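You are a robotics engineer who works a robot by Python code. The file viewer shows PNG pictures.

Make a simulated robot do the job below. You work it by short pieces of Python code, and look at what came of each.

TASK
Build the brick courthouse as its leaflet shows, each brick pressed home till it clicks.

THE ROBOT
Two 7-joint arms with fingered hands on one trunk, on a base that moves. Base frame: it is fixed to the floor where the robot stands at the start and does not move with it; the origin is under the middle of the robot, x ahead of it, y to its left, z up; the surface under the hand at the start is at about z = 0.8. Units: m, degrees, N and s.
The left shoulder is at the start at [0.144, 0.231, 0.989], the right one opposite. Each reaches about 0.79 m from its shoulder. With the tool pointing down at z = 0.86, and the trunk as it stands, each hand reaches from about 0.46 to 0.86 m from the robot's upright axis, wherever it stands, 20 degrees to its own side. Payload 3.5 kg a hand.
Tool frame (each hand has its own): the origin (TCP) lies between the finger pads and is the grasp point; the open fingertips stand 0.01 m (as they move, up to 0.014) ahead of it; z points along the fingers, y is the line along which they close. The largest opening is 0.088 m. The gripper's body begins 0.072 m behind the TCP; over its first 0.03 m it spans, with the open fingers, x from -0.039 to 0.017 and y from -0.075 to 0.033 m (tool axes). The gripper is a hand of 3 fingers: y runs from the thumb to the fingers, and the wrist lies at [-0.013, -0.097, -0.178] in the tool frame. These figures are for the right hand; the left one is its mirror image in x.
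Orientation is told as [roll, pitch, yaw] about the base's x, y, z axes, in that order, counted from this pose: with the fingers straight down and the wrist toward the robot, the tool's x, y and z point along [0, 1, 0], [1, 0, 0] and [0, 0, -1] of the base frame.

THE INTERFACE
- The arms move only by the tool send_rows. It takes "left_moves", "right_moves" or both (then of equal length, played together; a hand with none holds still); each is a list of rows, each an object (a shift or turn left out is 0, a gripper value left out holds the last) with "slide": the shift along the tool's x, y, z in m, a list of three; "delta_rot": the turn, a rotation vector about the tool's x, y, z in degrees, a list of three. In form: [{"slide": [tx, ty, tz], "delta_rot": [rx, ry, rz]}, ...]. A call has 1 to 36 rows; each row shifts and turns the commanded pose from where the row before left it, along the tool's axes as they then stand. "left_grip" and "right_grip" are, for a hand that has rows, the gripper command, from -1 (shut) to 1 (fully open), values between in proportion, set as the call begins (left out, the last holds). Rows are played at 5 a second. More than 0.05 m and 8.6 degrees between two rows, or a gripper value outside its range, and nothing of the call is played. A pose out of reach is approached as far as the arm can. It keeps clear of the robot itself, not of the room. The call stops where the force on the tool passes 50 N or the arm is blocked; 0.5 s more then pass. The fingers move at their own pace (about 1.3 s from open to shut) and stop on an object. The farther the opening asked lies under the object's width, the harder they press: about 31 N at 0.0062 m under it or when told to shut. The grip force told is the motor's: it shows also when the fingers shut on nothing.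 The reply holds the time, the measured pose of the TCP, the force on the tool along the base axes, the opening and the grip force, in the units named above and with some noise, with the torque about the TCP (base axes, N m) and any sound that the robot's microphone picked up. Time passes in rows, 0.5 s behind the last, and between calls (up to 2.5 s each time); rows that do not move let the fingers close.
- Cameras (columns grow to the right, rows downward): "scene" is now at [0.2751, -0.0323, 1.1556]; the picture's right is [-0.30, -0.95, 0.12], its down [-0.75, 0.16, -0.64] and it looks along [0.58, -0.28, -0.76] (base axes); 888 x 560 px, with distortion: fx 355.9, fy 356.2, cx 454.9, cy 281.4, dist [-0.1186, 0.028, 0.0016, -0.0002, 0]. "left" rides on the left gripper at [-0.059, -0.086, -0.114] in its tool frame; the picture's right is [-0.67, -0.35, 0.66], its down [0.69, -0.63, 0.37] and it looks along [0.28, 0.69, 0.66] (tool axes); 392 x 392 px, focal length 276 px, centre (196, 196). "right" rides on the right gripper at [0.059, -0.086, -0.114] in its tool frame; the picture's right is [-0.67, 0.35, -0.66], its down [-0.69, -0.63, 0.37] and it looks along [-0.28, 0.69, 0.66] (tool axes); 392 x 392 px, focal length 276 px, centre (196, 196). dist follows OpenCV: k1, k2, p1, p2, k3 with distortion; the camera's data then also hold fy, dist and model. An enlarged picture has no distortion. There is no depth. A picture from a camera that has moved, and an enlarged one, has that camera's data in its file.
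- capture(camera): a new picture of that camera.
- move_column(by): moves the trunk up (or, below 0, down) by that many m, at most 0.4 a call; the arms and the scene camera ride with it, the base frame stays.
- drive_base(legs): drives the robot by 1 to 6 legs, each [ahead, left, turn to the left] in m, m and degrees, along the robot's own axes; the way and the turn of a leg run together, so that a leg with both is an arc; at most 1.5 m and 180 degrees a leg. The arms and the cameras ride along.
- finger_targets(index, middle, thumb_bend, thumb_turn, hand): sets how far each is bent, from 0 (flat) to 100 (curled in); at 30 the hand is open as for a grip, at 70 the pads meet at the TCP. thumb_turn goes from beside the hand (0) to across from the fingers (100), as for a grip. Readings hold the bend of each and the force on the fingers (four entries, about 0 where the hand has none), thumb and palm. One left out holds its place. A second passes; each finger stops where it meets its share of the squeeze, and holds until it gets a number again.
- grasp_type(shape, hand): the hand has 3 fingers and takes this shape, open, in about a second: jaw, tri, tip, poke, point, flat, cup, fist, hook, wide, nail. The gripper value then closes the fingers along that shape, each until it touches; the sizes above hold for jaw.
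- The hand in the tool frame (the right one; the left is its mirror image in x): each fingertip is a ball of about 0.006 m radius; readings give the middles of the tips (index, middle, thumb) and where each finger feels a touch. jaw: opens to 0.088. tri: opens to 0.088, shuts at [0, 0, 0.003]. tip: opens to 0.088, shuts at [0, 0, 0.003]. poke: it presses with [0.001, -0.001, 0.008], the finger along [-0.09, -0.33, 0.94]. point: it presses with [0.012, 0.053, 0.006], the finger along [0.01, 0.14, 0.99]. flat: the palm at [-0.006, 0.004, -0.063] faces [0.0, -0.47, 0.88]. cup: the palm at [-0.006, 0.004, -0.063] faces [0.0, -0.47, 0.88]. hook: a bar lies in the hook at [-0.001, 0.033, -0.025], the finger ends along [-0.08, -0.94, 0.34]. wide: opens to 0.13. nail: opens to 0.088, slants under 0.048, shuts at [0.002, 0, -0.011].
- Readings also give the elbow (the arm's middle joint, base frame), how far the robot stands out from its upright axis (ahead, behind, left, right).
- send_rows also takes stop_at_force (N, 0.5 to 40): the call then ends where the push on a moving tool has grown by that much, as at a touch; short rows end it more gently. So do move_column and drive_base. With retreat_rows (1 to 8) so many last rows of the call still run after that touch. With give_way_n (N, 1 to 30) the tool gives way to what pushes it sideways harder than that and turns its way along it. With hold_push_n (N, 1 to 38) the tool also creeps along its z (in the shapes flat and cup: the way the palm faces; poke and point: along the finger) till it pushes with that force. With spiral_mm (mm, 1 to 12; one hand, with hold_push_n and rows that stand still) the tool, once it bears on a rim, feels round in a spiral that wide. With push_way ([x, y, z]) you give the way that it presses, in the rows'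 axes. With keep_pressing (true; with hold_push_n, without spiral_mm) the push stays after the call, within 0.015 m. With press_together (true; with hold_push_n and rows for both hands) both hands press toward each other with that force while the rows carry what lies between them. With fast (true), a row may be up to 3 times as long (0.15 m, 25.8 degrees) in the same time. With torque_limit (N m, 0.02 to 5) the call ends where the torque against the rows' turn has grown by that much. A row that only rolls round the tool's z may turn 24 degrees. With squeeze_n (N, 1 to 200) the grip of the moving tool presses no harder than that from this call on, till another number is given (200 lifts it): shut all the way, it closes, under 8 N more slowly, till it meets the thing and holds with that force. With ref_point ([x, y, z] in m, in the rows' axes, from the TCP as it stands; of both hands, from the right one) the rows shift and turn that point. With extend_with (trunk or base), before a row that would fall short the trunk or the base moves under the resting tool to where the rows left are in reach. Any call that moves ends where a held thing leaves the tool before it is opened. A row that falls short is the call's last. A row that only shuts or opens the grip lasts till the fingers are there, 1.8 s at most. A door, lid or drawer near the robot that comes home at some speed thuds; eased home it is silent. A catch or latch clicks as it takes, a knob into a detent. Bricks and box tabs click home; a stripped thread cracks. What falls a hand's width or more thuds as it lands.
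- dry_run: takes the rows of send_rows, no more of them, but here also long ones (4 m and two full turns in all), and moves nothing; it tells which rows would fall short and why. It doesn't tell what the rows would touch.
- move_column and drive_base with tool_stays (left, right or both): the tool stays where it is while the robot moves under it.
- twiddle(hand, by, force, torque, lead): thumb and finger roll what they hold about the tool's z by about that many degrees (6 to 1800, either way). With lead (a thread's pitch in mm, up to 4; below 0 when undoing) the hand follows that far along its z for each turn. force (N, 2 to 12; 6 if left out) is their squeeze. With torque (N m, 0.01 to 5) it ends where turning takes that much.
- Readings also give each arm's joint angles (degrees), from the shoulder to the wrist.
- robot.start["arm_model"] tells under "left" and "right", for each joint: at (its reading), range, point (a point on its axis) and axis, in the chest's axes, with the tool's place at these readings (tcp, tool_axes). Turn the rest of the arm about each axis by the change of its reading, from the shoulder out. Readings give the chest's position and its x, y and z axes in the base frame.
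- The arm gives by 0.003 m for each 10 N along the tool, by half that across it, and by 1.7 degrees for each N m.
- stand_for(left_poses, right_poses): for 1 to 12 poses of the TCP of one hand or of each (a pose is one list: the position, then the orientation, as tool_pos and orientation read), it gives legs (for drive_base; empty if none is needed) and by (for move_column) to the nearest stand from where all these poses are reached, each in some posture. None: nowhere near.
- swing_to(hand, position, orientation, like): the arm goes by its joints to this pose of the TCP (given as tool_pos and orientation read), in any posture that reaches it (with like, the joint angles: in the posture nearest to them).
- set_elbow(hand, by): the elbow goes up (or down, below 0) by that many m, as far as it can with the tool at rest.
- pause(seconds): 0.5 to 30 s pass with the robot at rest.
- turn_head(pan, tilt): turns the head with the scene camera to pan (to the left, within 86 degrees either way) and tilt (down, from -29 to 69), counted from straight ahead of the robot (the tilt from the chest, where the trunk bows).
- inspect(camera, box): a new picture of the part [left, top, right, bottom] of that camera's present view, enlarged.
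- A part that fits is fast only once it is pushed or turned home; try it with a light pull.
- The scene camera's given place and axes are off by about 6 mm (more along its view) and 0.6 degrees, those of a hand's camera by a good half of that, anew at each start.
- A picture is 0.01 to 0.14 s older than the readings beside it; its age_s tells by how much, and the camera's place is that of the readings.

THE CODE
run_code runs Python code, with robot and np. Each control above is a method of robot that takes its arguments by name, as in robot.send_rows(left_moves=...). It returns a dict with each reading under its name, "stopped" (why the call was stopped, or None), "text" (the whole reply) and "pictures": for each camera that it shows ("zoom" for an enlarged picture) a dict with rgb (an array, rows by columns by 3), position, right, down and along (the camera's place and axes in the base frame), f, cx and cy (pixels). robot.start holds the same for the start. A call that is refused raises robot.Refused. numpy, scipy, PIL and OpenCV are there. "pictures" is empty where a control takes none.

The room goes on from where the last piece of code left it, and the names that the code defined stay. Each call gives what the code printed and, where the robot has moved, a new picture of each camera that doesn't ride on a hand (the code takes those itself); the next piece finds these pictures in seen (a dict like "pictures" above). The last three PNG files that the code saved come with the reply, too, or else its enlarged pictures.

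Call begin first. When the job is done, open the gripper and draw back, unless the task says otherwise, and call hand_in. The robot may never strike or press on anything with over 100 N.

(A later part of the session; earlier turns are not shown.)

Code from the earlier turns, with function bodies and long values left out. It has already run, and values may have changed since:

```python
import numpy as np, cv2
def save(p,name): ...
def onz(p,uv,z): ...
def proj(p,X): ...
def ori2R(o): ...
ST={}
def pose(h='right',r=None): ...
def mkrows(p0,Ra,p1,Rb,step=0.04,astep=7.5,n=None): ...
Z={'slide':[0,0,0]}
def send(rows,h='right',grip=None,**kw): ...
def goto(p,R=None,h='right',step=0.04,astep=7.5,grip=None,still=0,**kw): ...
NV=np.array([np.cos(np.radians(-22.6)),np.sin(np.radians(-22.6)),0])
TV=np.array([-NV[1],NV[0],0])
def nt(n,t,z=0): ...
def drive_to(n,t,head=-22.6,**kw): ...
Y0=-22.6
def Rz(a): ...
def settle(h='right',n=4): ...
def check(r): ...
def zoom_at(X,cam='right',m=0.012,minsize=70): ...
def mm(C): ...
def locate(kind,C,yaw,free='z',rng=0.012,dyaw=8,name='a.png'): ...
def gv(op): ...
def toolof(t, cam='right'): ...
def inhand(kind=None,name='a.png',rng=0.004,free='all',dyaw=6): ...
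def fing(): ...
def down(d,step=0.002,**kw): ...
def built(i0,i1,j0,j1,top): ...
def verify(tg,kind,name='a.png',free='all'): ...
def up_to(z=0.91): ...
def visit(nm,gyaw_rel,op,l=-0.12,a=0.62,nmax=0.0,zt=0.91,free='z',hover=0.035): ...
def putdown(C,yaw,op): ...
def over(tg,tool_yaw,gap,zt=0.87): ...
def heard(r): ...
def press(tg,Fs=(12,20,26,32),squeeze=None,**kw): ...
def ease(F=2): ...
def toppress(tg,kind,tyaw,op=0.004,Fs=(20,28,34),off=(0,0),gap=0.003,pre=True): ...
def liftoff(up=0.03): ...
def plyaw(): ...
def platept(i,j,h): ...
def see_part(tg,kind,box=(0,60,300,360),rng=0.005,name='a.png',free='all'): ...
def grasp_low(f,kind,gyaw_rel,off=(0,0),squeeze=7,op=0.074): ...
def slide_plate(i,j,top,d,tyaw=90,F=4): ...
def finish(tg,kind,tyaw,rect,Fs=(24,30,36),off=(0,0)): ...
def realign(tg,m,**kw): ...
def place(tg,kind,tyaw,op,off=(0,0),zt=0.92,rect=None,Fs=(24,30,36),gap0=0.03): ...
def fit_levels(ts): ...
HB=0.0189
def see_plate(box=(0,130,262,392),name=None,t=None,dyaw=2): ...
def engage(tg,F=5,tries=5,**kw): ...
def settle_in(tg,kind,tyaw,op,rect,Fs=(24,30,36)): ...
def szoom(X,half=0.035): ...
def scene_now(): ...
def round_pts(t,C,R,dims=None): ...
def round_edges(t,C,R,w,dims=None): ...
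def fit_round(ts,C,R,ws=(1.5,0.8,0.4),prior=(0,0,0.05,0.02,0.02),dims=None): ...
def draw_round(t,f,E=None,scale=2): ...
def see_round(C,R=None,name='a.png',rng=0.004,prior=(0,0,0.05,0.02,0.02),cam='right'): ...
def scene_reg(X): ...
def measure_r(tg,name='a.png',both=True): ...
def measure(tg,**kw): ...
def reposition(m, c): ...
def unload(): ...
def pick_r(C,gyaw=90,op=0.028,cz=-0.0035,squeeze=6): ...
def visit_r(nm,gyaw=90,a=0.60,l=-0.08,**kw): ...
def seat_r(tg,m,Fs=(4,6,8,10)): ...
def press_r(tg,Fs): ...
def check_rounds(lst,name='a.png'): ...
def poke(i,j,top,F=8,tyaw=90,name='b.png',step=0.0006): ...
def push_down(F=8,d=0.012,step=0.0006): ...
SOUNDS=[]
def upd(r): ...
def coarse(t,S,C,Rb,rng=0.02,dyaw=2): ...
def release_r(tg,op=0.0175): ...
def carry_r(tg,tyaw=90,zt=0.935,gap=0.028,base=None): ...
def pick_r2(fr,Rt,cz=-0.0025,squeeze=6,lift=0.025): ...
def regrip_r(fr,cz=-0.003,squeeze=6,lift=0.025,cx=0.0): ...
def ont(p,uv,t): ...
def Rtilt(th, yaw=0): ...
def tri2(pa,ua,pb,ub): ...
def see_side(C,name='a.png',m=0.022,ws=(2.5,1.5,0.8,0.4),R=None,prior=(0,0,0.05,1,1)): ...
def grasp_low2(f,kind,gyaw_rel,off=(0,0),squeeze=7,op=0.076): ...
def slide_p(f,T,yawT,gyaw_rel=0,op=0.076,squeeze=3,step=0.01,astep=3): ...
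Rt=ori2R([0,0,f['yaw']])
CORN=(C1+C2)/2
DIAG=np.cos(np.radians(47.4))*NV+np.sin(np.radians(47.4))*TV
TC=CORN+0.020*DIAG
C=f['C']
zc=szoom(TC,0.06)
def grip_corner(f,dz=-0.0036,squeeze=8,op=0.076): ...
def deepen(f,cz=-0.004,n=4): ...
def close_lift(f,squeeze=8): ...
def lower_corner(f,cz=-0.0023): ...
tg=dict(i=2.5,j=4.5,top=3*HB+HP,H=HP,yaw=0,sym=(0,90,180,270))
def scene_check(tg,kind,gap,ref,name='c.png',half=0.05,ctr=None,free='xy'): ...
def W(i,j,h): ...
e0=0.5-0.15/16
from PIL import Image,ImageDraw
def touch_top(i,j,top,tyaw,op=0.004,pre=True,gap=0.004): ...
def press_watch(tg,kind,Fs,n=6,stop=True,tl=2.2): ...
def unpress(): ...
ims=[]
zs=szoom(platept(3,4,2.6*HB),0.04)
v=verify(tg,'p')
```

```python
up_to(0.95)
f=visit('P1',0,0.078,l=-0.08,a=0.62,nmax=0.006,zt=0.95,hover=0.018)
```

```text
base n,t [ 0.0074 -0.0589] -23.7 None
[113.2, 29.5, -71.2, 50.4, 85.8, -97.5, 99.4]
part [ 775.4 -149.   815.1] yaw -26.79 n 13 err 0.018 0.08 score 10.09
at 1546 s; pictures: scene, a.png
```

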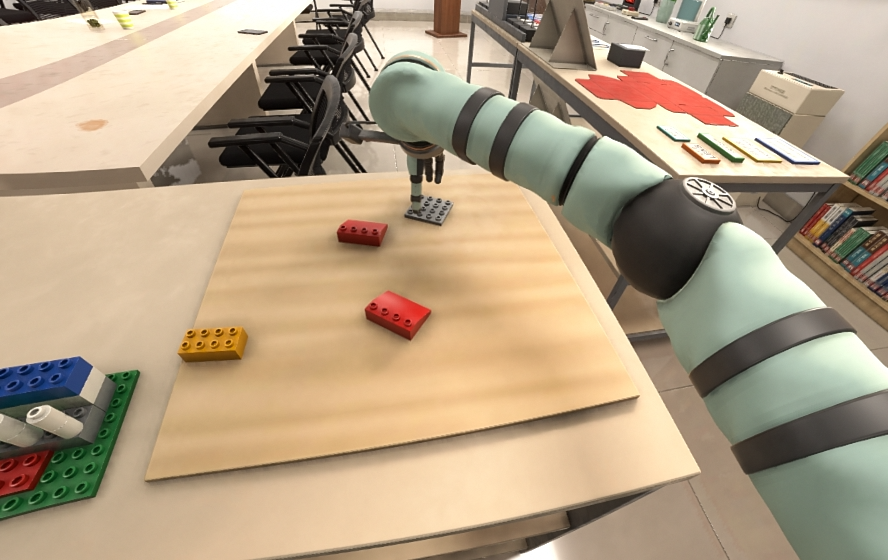

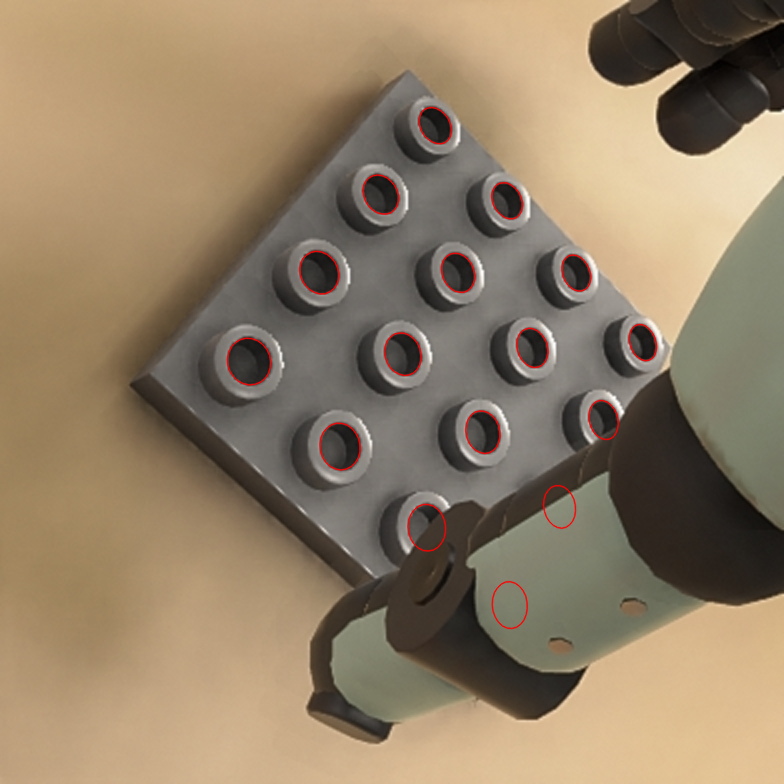

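```python
f=slide_p(f,nt(0.58,-0.26,0.816),Y0-30)
up_to(0.86);drive_to(-0.185,-0.14)
C=f['C'];Rt=ori2R([0,0,f['yaw']]);check(goto([C[0],C[1],0.86],Rt));check(goto([C[0],C[1],0.84],Rt));settle();print(ST['right_joint angles'])
f=locate('p',C,f['yaw'],'z',rng=0.008,dyaw=4)
f=slide_p(f,nt(0.485,-0.28,0.816),Y0-42.6)
zc=szoom(nt(0.46,-0.31,0.81),0.07);save(zc,'c.png');print(proj(zc,CORN))
```

```text
down [ 773.5 -149.9  817.8] [-0.6, -0.7, 0.6]
   tips [[8.3, 35.6, 3.5], [-6.7, 36.0, 2.6], [-0.4, -37.7, 2.3]] forces [1.5, 2.7, 0.0, 0.0, 3.3, 0.0] open 0.0583 gf 2.8 ['right_touch: [[0.0075, 0.0316, 0.0033], [-0.0076, 0.0327, 0.0058], [0.0002, -0.0333, 0.0029]]']
slid None [ 577.9 -259.9  817.5] [0.7, -0.1, 1.6] [104.7, 69.3, -75.4, 120.1, 97.8, -115.1, 141.8]
   tips [[8.3, 35.6, 3.5], [-6.7, 36.0, 2.6], [-0.4, -37.7, 2.3]] forces [2.0, 2.1, 0.0, 0.1, 3.2, 0.1] open 0.0574 gf 2.9 ['right_touch: [[0.008, 0.0319, 0.0033], [-0.009, 0.0336, 0.0056], [0.0004, -0.0317, 0.0032]]']
t=1562.0 stop=stopped in row 4 (right hand): the held thing left the tool; the commanded pose is now the measured one
 left: pos=[0.4283, 0.1789, 1.124] ori=[0.1, -0.2, -8.3] F=[-0.3, -0.6, -0.3] M=[0.0, 0.0, 0.01] open=0.0877 gf=0.0
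 right: pos=[0.4333, -0.4624, 0.8292] ori=[-0.2, -0.3, -52.9] F=[-0.8, -0.2, -0.2] M=[0.01, 0.03, -0.01] open=0.0752 gf=0.0
  >right joints allow a turn about the tool's z of: [60.0, -150.0]
  >stopped in row 4 (right hand): the held thing left the tool; the commanded pose is now the measured one
Traceback (most recent call last):
  File "code205", line 1, in <module>
    f=slide_p(f,nt(0.58,-0.26,0.816),Y0-30)
  File "code179", line 10, in slide_p
    P,R=pose();check(goto(P+[0,0,0.02],step=0.005));settle()
               ~~~~~^^^^^^^^^^^^^^^^^^^^^^^^^^^^^^^
  File "code31", line 5, in check
    brief(r); raise RuntimeError('move fell short / stopped')
              ^^^^^^^^^^^^^^^^^^^^^^^^^^^^^^^^^^^^^^^^^^^^^^^
RuntimeError: move fell short / stopped
at 1562 s; pictures: scene
```

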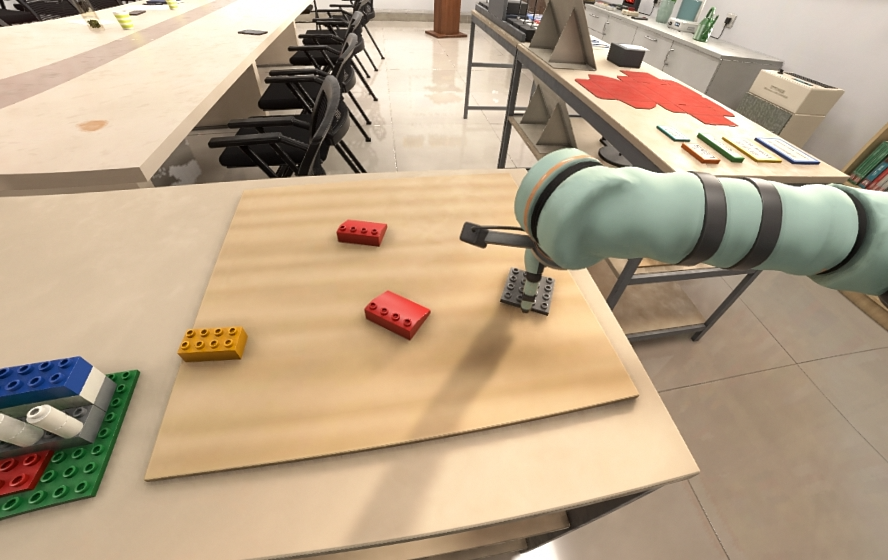

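```python
fing();up_to(0.84);settle();f=locate('p',nt(0.58,-0.26,0.816),Y0-30,'all',rng=0.008,dyaw=8);print(f['tilt'],SOUNDS[-2:])
```

```text
tips [[6.9, 43.9, 3.1], [-6.7, 44.2, 2.5], [-0.1, -44.0, 1.9]] forces [0.1, 0.0, 0.1, 0.0, 0.0, 0.0] open 0.0752 gf 0.0 []
part [ 580.4 -258.9  817. ] yaw -27.91 n 13 err 0.011 0.03 score 10.74
[-0.0796 -0.2039] [(1298.0, 'click'), (1514.4, 'click')]
at 1564 s; pictures: scene, a.png
```

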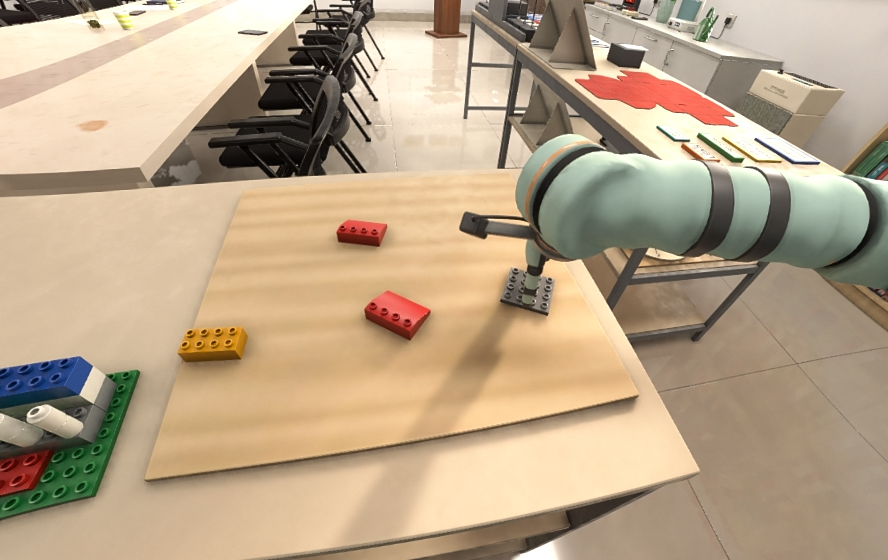

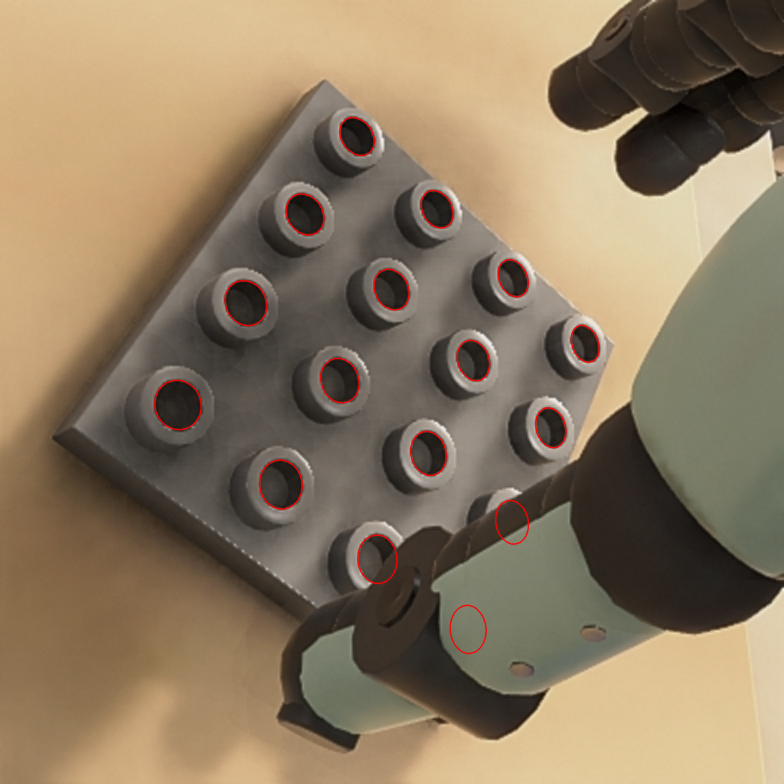

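```python
def slide_p(f,T,yawT,gyaw_rel=0,op=0.076,squeeze=3,step=0.01,astep=3):
    C=f['C'];Rt=ori2R([0,0,f['yaw']+gyaw_rel]);G=C-Rt[:,1]*0.001
    P,R=toolof(f['t'])
    check(send(mkrows(P,R,[G[0],G[1],C[2]+0.014],Rt,0.01),grip=gv(op),squeeze_n=200));check(goto([G[0],G[1],C[2]+0.0055],Rt,step=0.005));settle()
    r=down(0.011,0.001,stop_at_force=2);r=send([Z]*2,hold_push_n=1.5);print('down',mm(pose()[0]),r['right_ft_force'])
    r=send([Z]*6,grip=-1,squeeze_n=squeeze);r=upd(robot.pause(seconds=0.5));fing()
    P,R=pose();c=R.T@(C-P);R1=Rz(yawT-f['yaw'])@R;P1=T-R1@c;P1[2]=P[2]
    r=send(mkrows(P,R,P1,R1,step,astep),hold_push_n=1.5);print('slid',r['stopped'],mm(pose()[0]),r['right_ft_force'],ST['right_joint angles']);fing()
    r=send([Z]*4,grip=gv(op+0.004),squeeze_n=200);upd(robot.pause(seconds=0.5))
    P,R=pose();r=goto(P+[0,0,0.02],step=0.005);print(r['stopped']);up_to(P[2]+0.02);settle()
    return locate('p',np.array([T[0],T[1],C[2]]),yawT,'z',rng=0.008,dyaw=8)
up_to(0.86);drive_to(-0.185,-0.14)
C=f['C'];Rt=ori2R([0,0,f['yaw']]);check(goto([C[0],C[1],0.86],Rt));check(goto([C[0],C[1],0.84],Rt));settle();print(ST['right_joint angles'])
f=locate('p',C,f['yaw'],'z',rng=0.008,dyaw=4)
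f=slide_p(f,nt(0.485,-0.28,0.816),Y0-42.6)
zc=szoom(nt(0.46,-0.31,0.81),0.07);save(zc,'c.png');print(proj(zc,CORN))
```

```text
base n,t [-0.1893 -0.139 ] -23.6 None
[110.4, 34.0, -69.8, 54.7, 84.6, -99.8, 103.1]
part [ 580.2 -259.1  817. ] yaw -28.05 n 13 err 0.02 0.05 score 10.74
down [ 578.6 -259.3  818.3] [0.3, -0.4, 2.9]
   tips [[6.6, 37.5, 2.8], [-6.7, 36.5, 2.3], [0.4, -36.6, 2.8]] forces [1.1, 2.4, 0.0, 0.1, 2.9, 0.0] open 0.0593 gf 3.0 ['right_touch: [[0.0075, 0.0325, 0.0045], [-0.0081, 0.034, 0.0058], [-0.0005, -0.0307, 0.0039]]']
slid None [ 483.1 -281.1  818.9] [-0.3, -1.2, 2.2] [108.3, 46.8, -75.3, 86.7, 100.0, -121.3, 144.5]
   tips [[6.6, 37.5, 2.8], [-6.7, 36.5, 2.3], [0.4, -36.6, 2.8]] forces [0.9, 2.7, 0.0, 0.1, 2.7, 0.1] open 0.0593 gf 3.3 ['right_touch: [[0.0076, 0.0317, 0.0038], [-0.0082, 0.0349, 0.0059], [-0.0008, -0.031, 0.0039]]']
None
part [ 485.4 -280.7  817.1] yaw -41.97 n 13 err 0.03 0.12 score 10.62
[599.4689 409.64  ]
at 1584 s; pictures: scene, a.png, c.png
```

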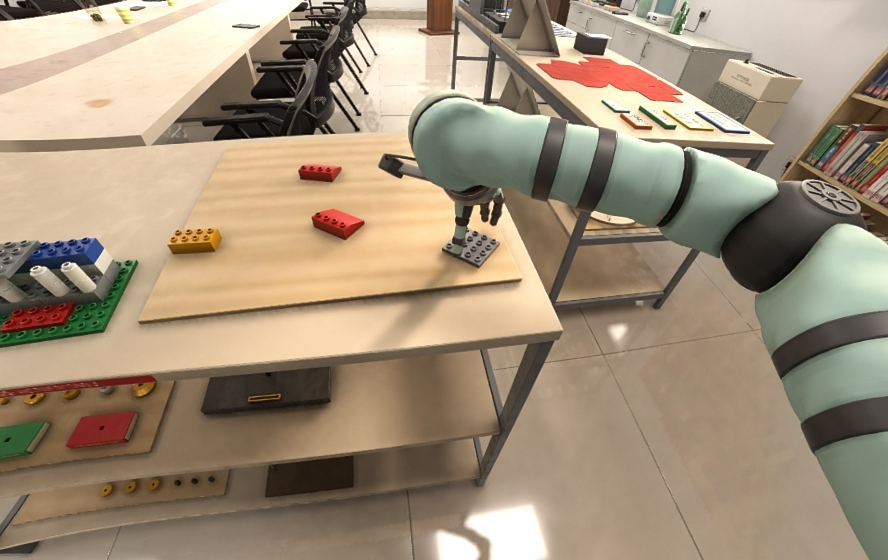

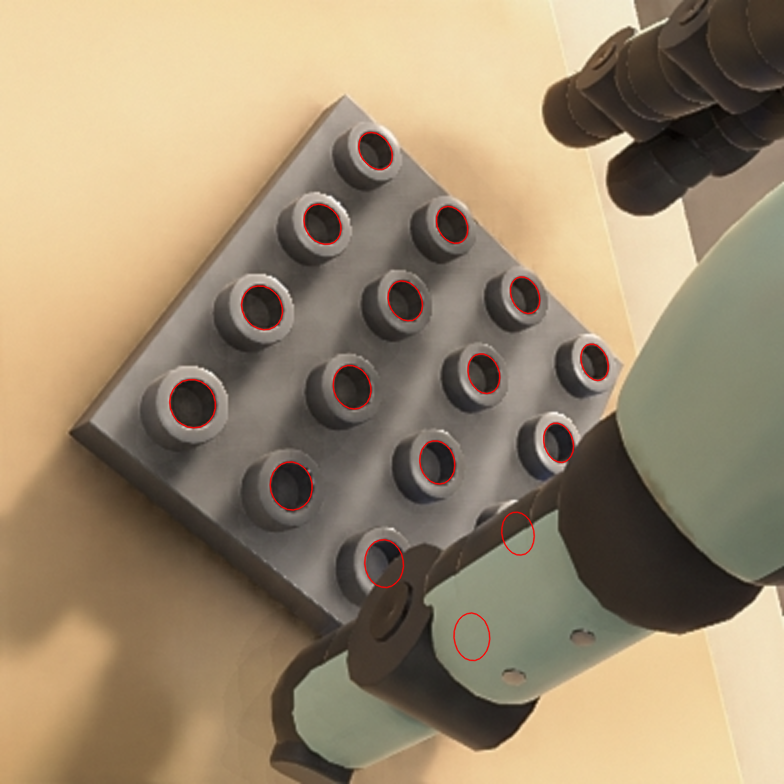

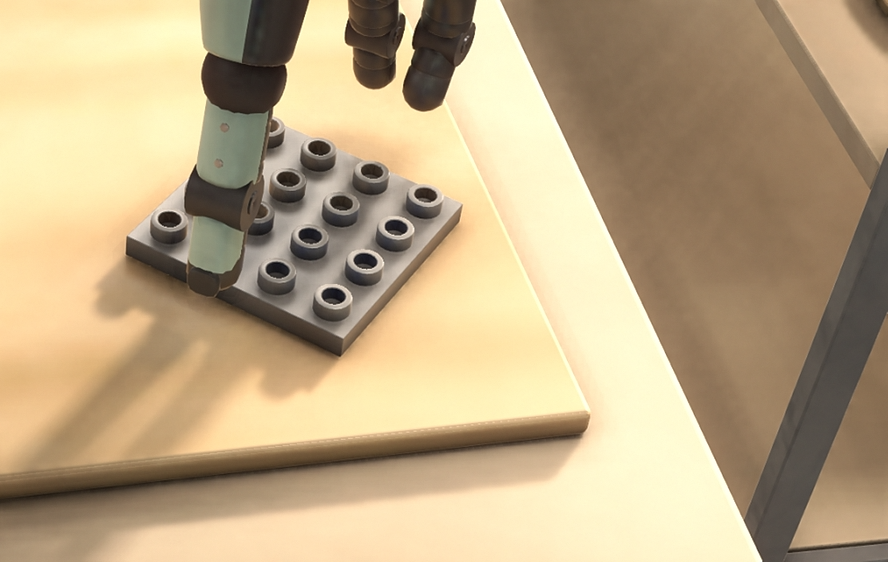

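```python
print(mm(onz(zc,(591,412),0.8055)))
f=slide_p(f,TC+0.001*TV,Y0-42.6,step=0.005)
f=lower_corner(f)
P,R=toolof(f['t']);c=R.T@(f['C']-P);assert -0.0031<c[2]<-0.0016,c
fi=close_lift(f,squeeze=6)
P,R=pose();check(goto(nt(0.47,-0.28,P[2]+0.004),step=0.01));upd(robot.pause(seconds=3));fing();fi=inhand(rng=0.006,dyaw=10)
```

```text
[ 417.4 -338.5  805.5]
down [ 485.3 -279.8  818.1] [0.2, 0.7, 1.5]
   tips [[6.5, 34.3, 3.4], [-7.2, 33.3, 2.9], [-0.1, -39.7, 2.8]] forces [0.3, 2.9, 0.1, 0.0, 1.8, 0.0] open 0.0624 gf 2.4 ['right_touch: [[0.007, 0.0298, 0.0043], [-0.009, 0.031, 0.0066], [0.0004, -0.0343, 0.0042]]']
slid None [ 432.4 -323.1  816.1] [0.0, -0.2, 1.4] [107.9, 58.8, -77.6, 104.9, 103.8, -123.0, 152.8]
   tips [[8.4, 33.5, 3.0], [-7.2, 33.3, 2.9], [-0.1, -39.7, 2.8]] forces [0.5, 1.4, 0.0, 0.1, 1.7, 0.0] open 0.0625 gf 3.0 ['right_touch: [[0.0085, 0.0294, 0.0031], [-0.0066, 0.0291, 0.0028], [0.0, -0.035, 0.0025]]']
None
part [ 428.9 -323.2  816.4] yaw -42.68 n 12 err 0.045 0.2 score 9.57
part [ 430.9 -323.5  815.6] yaw -42.58 n 11 err 0.055 0.15 score 8.23
in tool [-0.7  2.2  3.6] [0.0, -0.1, 0.8]
part [ 430.  -322.5  816.9] yaw -42.68 n 11 err 0.063 0.16 score 8.36
in tool [ 0.1  1.7 -3.1] [0.1, -0.6, 0.1]
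part [ 429.6 -324.   815.4] yaw -42.59 n 11 err 0.07 0.2 score 7.4
in tool [-0.5  2.2 -2.5] [-0.6, 0.3, 0.2]
closed 0 0.0664 5.8 [0.9, -0.3, 0.8]
   tips [[7.2, 41.1, 4.8], [-6.6, 38.2, 2.8], [-0.1, -33.8, 3.8]] forces [0.1, 3.5, 0.1, 0.1, 3.5, 0.0] open 0.0664 gf 5.8 ['right_touch: [-, [-0.0066, 0.034, 0.0027], [0.0002, -0.0301, 0.003]]']
   tips [[7.2, 41.1, 4.8], [-6.6, 38.2, 2.8], [-0.1, -33.8, 3.8]] forces [0.0, 3.5, 0.0, 0.0, 3.4, 0.1] open 0.0664 gf 6.0 ['right_touch: [-, [-0.0068, 0.0339, 0.0034], [-0.0001, -0.0306, 0.0029]]']
in hand c [-0.51  4.32 -3.03] tilt [ 0.4  -0.82] yaw -43.62 n 11 err 0.022 0.07
   tips [[7.2, 41.1, 4.8], [-6.6, 38.2, 2.8], [0.9, -34.0, 2.8]] forces [0.0, 4.0, 0.0, 0.0, 4.0, 0.0] open 0.0655 gf 6.2 ['right_touch: [-, [-0.007, 0.0334, 0.0033], [0.0009, -0.0298, 0.0029]]']
in hand c [-0.1   4.03 -3.43] tilt [ 0.28 -0.85] yaw -43.82 n 11 err 0.023 0.09
at 1614 s; pictures: scene, b.png, a.png
```

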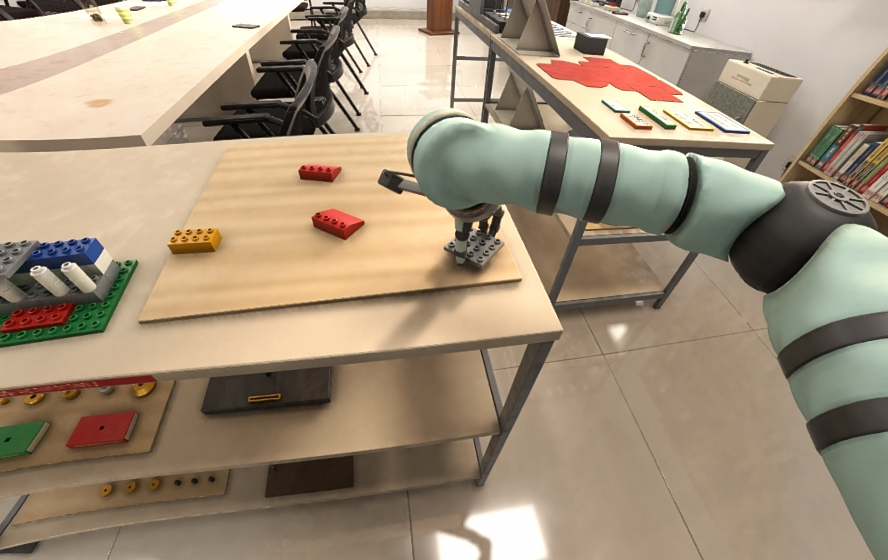

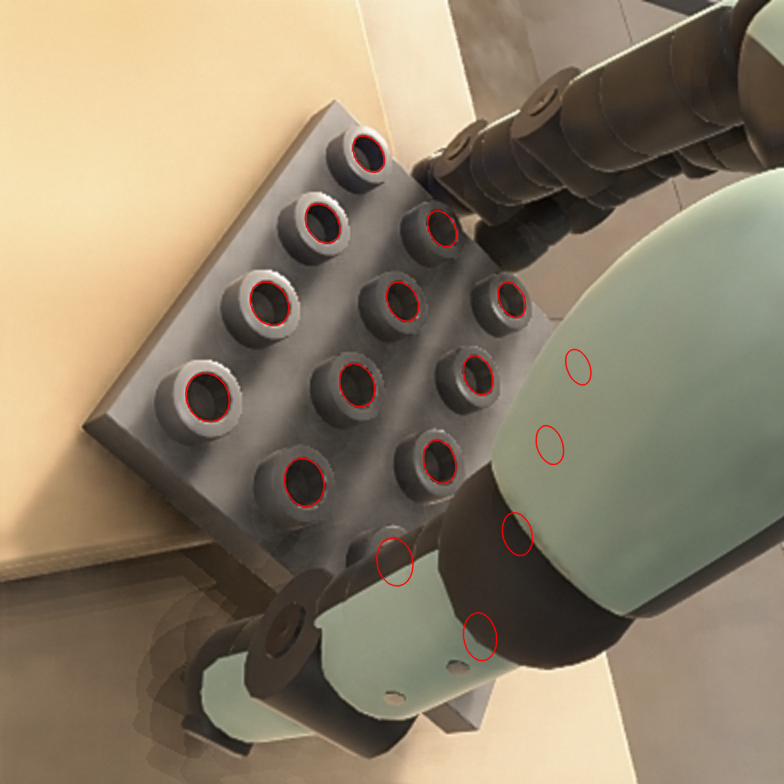

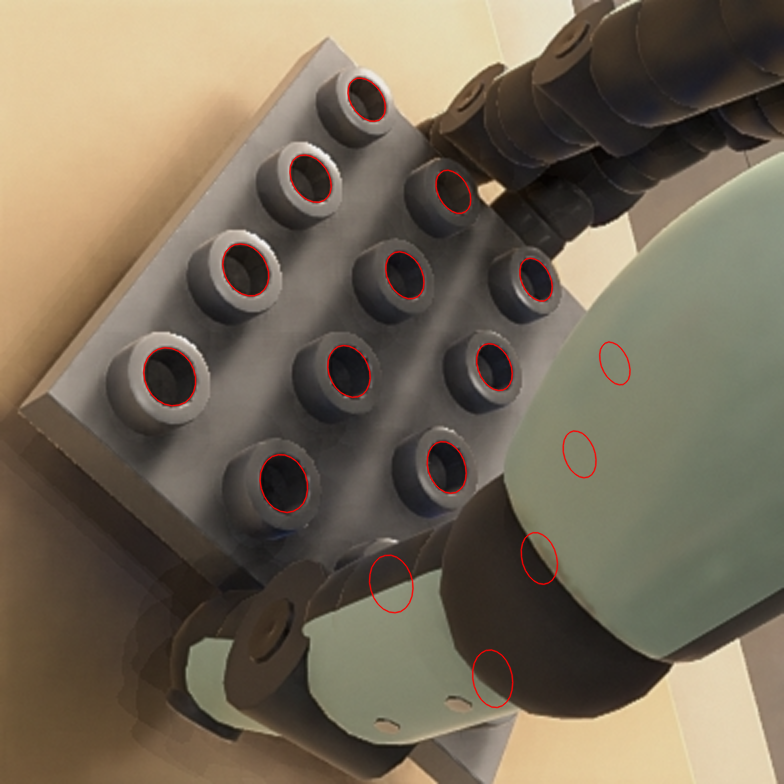

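```python
P,R=pose();check(goto(P-[0,0,0.006],step=0.002))
r=send([Z]*6,grip=-1,squeeze_n=7);upd(robot.pause(seconds=1));fing();print(ST['right_bend']);fi=inhand(rng=0.006,dyaw=10)
```

```text
tips [[7.7, 40.0, 5.1], [-6.6, 38.2, 2.8], [0.3, -33.6, 3.4]] forces [0.3, 4.4, 0.0, 0.0, 4.7, 0.0] open 0.0649 gf 7.5 ['right_touch: [[0.0072, 0.0342, -0.0009], [-0.0071, 0.0338, 0.0028], [-0.0008, -0.0306, 0.0031]]']
[38.0, 41.0, 43.0, 99.0]
in hand c [-0.59  4.13 -3.5 ] tilt [-1.67 -1.62] yaw -43.44 n 11 err 0.022 0.09
at 1617 s; pictures: scene, a.png
```

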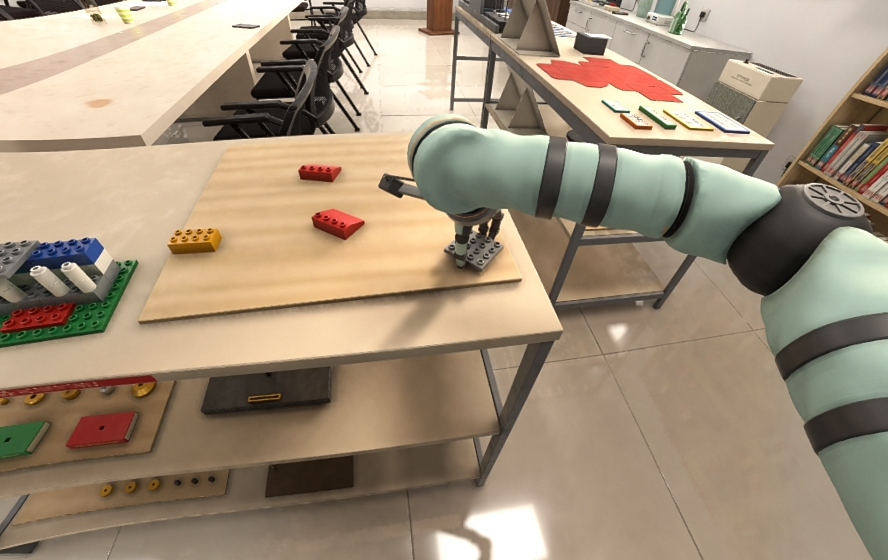

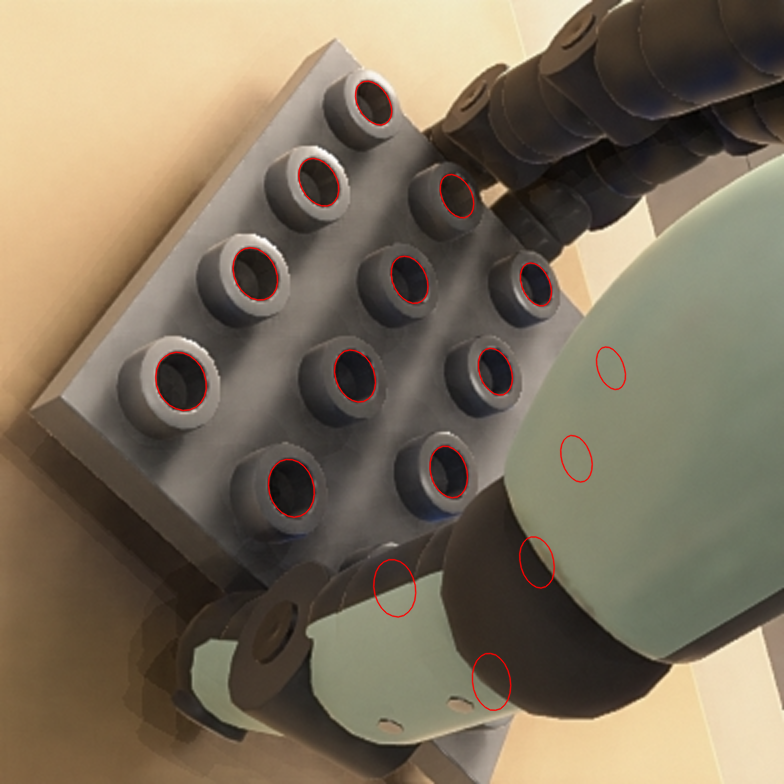

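```python
r=down(0.012,0.001,stop_at_force=2);print(r['stopped'] is not None,mm(pose()[0]))
r=send([Z]*3,grip=-1,squeeze_n=1);r=send([Z]*3,grip=gv(0.07));r=send([Z]*4,grip=1,squeeze_n=200);upd(robot.pause(seconds=0.5))
P,R=pose();r=goto(P+[0,0,0.022],step=0.005);print(r['stopped']);up_to(P[2]+0.022)
upd(robot.grasp_type(shape='tri',hand='right'));r=send([Z]*3,grip=gv(0.076));settle();fing();print(ST['right_bend'])
f=locate('p',nt(0.472,-0.282,0.816),Y0-43,'z',rng=0.008,dyaw=8)
```

```text
True [ 469.3 -279.5  818.4]
None
   tips [[6.0, 44.6, 3.2], [-7.2, 43.7, 2.9], [0.0, -45.2, 2.6]] forces [0.1, 0.1, 0.0, 0.0, 0.0, 0.0] open 0.0776 gf 0.0 []
[35.0, 35.0, 33.0, 98.0]
part [ 470.4 -281.9  816. ] yaw -42.96 n 12 err 0.038 0.09 score 9.77
at 1632 s; pictures: scene, a.png
```

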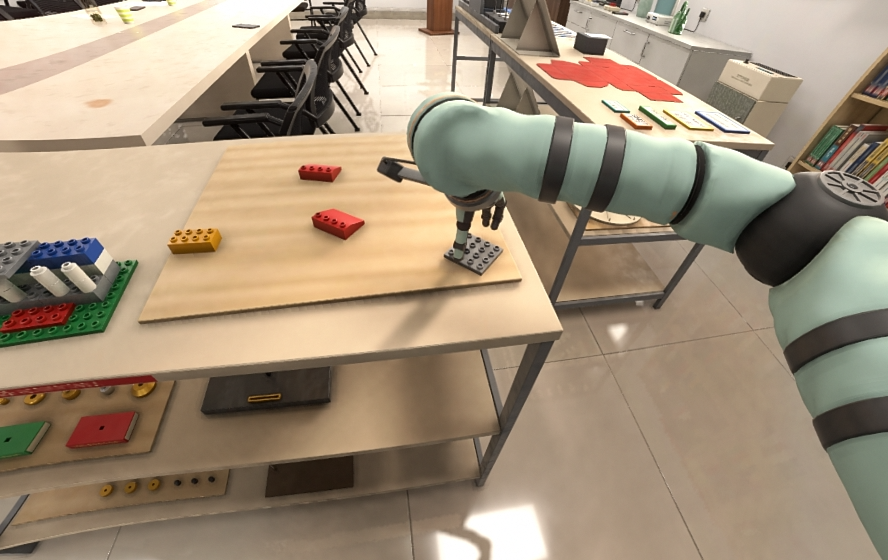

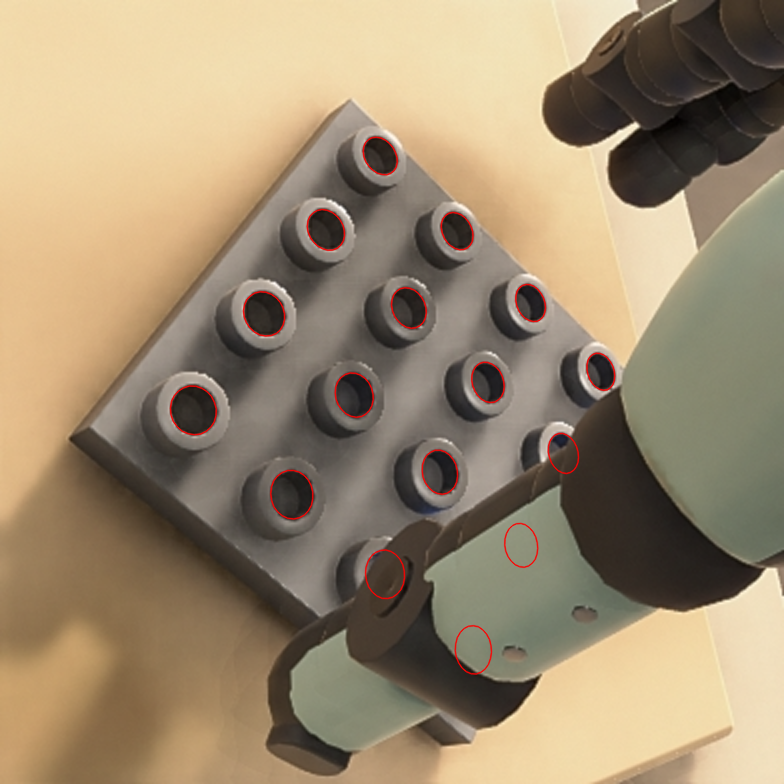

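```python
Cn=onz(f['t'],(735/2,729/2),0.8055);print('corner',mm(Cn))
TC2=Cn+0.019*DIAG;TC2[2]=0.816;TC2=TC2+0.001*(NV-TV);print(mm(TC2))
f=slide_p(f,TC2,Y0-42.6,step=0.005)
print('rel corner n,t',(f['C']-Cn)@NV*1000,(f['C']-Cn)@TV*1000)
```

```text
corner [ 416.1 -339.6  805.5]
[ 430.  -326.6  816. ]
down [ 470.1 -282.3  816.2] [0.1, -0.7, 1.1]
   tips [[6.8, 34.0, 3.0], [-7.6, 32.8, 3.8], [-0.1, -41.3, 3.7]] forces [0.0, 3.5, 0.0, 0.1, 1.4, 0.1] open 0.0642 gf 2.8 ['right_touch: [-, [-0.0085, 0.0311, 0.0079], [-0.0002, -0.0358, 0.0042]]']
slid None [ 429.2 -326.   818.2] [-0.5, -0.5, 0.5] [109.2, 59.4, -79.3, 105.2, 104.3, -122.1, 152.7]
   tips [[6.5, 33.1, 2.6], [-8.1, 31.3, 2.9], [-0.1, -41.3, 3.7]] forces [0.7, 1.9, 0.0, 0.1, 2.4, 0.0] open 0.0606 gf 2.9 ['right_touch: [[0.0069, 0.0277, 0.0034], [-0.0082, 0.0282, 0.0042], [0.0003, -0.0359, 0.0033]]']
None
part [ 426.5 -323.3  816.3] yaw -42.83 n 12 err 0.046 0.12 score 10.17
rel corner n,t 10.401629171318948 16.305081339198885
at 1646 s; pictures: scene, a.png
```

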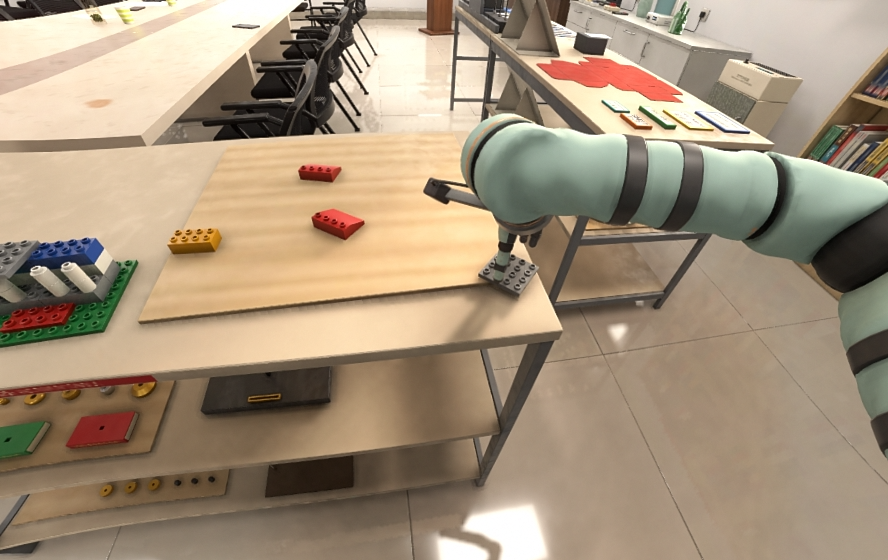

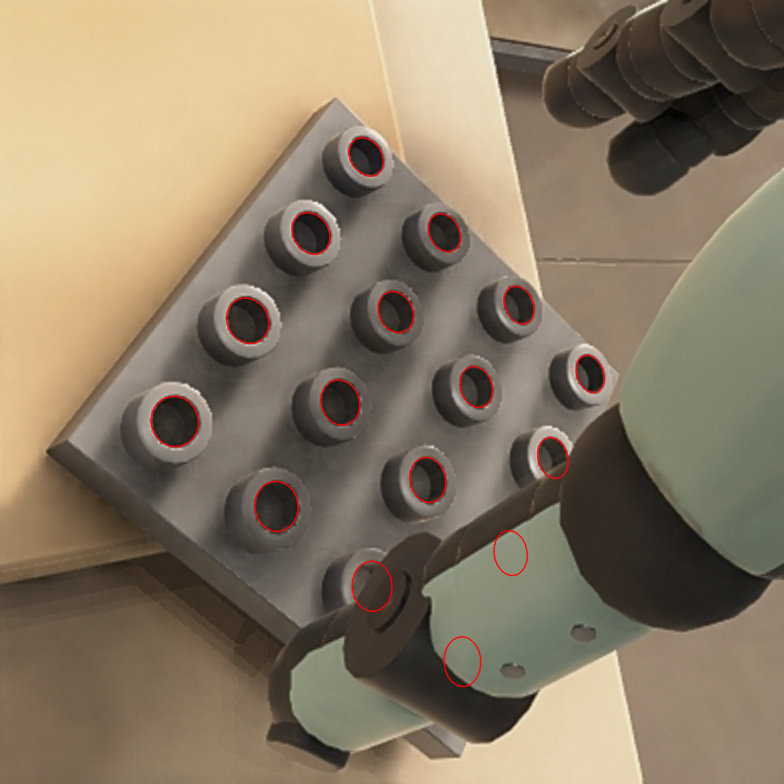

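```python
f=lower_corner(f,cz=0.0016)
r=send([Z]*3,grip=gv(0.067),squeeze_n=2);r=send([Z]*4,grip=-1,squeeze_n=2);upd(robot.pause(seconds=0.5));fing()
for k in range(3):
    f=locate('p',f['C'],f['yaw'],'z',rng=0.005,dyaw=4);d=TC2-f['C'];d[2]=0;print('to go',d*1000)
    if np.linalg.norm(d)<0.0012: break
    P,R=toolof(f['t']);send(mkrows(P,R,P+d,R,0.002)+[Z]);settle();f['C']=f['C']+d
fing()
r=send([Z]*4,grip=gv(0.074),squeeze_n=200);settle()
f=deepen(f,-0.0023,5);fing()
```

```text
part [ 429.8 -324.9  816.2] yaw -42.59 n 11 err 0.055 0.16 score 8.52
in tool [0.1 4.3 4.6] [-0.3, 0.3, 0.3]
part [ 428.9 -325.8  815.5] yaw -42.7 n 11 err 0.06 0.13 score 8.18
in tool [-0.4  2.   1.6] [0.1, -0.3, -0.5]
   tips [[7.1, 35.2, 2.6], [-8.0, 35.1, 3.7], [0.1, -38.0, 2.9]] forces [0.6, 0.9, 0.0, 0.0, 1.5, 0.1] open 0.061 gf 1.6 ['right_touch: [[0.007, 0.0319, 0.0035], [-0.0084, 0.0304, 0.0044], [0.0, -0.0331, 0.0033]]']
part [ 428.2 -325.   815.9] yaw -43.27 n 11 err 0.112 0.25 score 8.18
to go [ 1.0415 -2.1495  0.    ]
part [ 430.8 -325.4  815.7] yaw -43.07 n 11 err 0.043 0.15 score 8.37
to go [-1.1723 -0.8081  0.    ]
part [ 429.6 -327.   816.6] yaw -43.18 n 11 err 0.078 0.22 score 8.36
to go [0.5187 0.1815 0.    ]
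   tips [[7.1, 35.2, 2.6], [-8.0, 35.1, 3.7], [0.1, -38.0, 2.9]] forces [0.6, 1.1, 0.1, 0.0, 1.5, 0.0] open 0.061 gf 1.9 ['right_touch: [[0.0069, 0.0314, 0.0025], [-0.0081, 0.0306, 0.0043], [0.0004, -0.0321, 0.0032]]']
part [ 429.6 -327.   816.3] yaw -42.83 n 11 err 0.059 0.14 score 8.4
in tool [-0.3  1.   1.5] [0.0, -0.4, 0.5]
part [ 429.5 -326.5  815.2] yaw -42.87 n 11 err 0.053 0.13 score 7.87
in tool [-0.   2.3 -1.6] [-0.3, 1.0, -0.1]
part [ 430.3 -326.6  815.6] yaw -42.86 n 11 err 0.05 0.13 score 8.62
in tool [ 0.2  2.1 -2.2] [0.8, 0.0, 0.4]
   tips [[7.0, 42.5, 2.8], [-6.9, 42.9, 4.2], [0.5, -44.2, 1.7]] forces [0.0, 0.0, 0.0, 0.0, 0.0, 0.0] open 0.0732 gf 0.1 []
at 1659 s; pictures: scene, a.png, b.png
```

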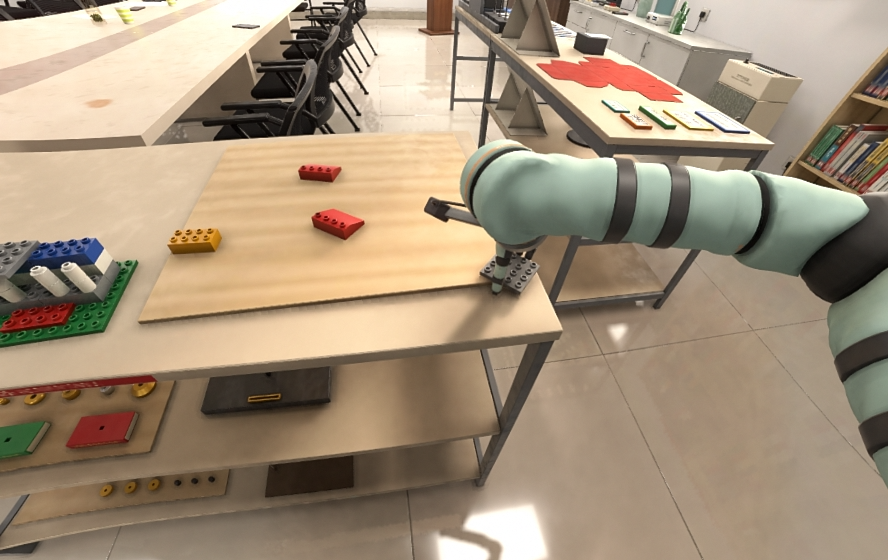

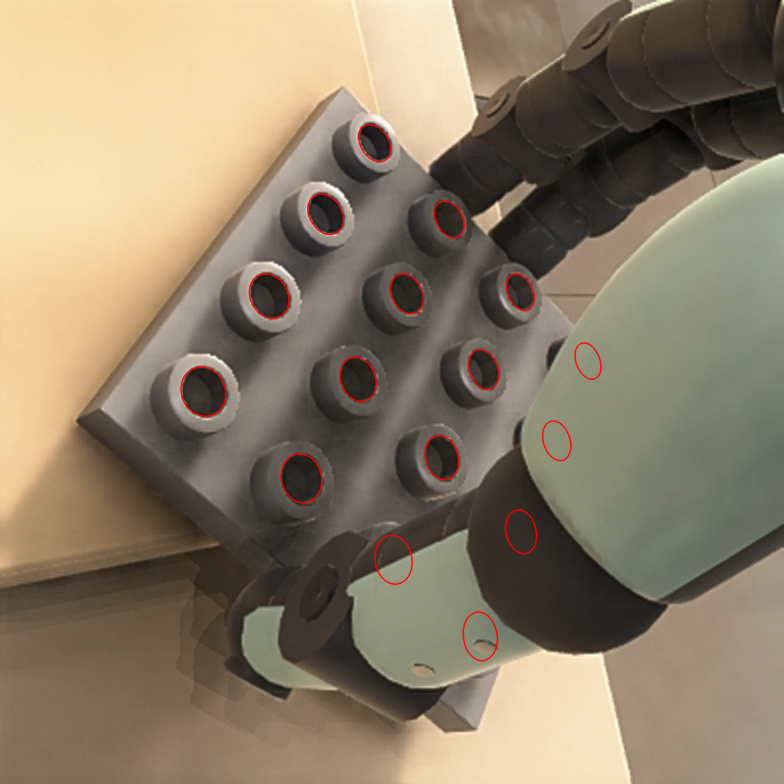

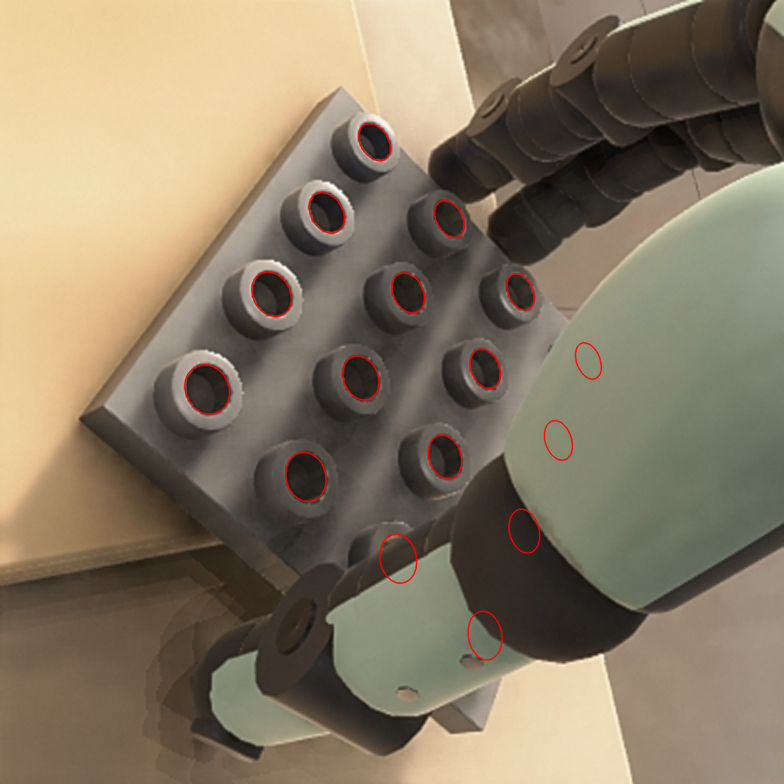

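```python
fi=close_lift(f,squeeze=6)
P,R=pose();check(goto(nt(0.47,-0.28,P[2]+0.004),step=0.01));upd(robot.pause(seconds=3));fing();fi=inhand(rng=0.006,dyaw=10)
```

```text
closed 0 0.0594 5.7 [0.2, -0.4, -0.5]
   tips [[7.3, 33.8, 2.2], [-8.0, 34.6, 3.2], [-0.1, -38.1, 2.6]] forces [3.4, 2.4, 0.0, 0.0, 5.9, 0.1] open 0.0594 gf 5.7 ['right_touch: [[0.0071, 0.0301, 0.0029], [-0.008, 0.0297, 0.0026], [0.0, -0.0331, 0.0023]]']
   tips [[7.3, 33.8, 2.2], [-8.0, 34.6, 3.2], [-0.1, -38.1, 2.6]] forces [3.4, 2.4, 0.1, 0.0, 5.8, 0.1] open 0.0594 gf 5.8 ['right_touch: [[0.0064, 0.0296, 0.0035], [-0.0079, 0.0303, 0.0035], [0.0001, -0.0332, 0.0015]]']
in hand c [ 0.48  0.4  -3.11] tilt [ 0.56 -0.15] yaw -42.14 n 11 err 0.025 0.06
   tips [[7.3, 33.8, 2.2], [-8.0, 34.6, 3.2], [-0.1, -38.1, 2.6]] forces [3.3, 2.4, 0.0, 0.0, 5.9, 0.0] open 0.0592 gf 6.8 ['right_touch: [[0.0069, 0.0291, 0.003], [-0.0083, 0.0302, 0.003], [0.0005, -0.0326, 0.0018]]']
in hand c [ 0.57  0.27 -3.27] tilt [ 0.14 -0.02] yaw -42.12 n 11 err 0.022 0.06
at 1669 s; pictures: scene, a.png
```

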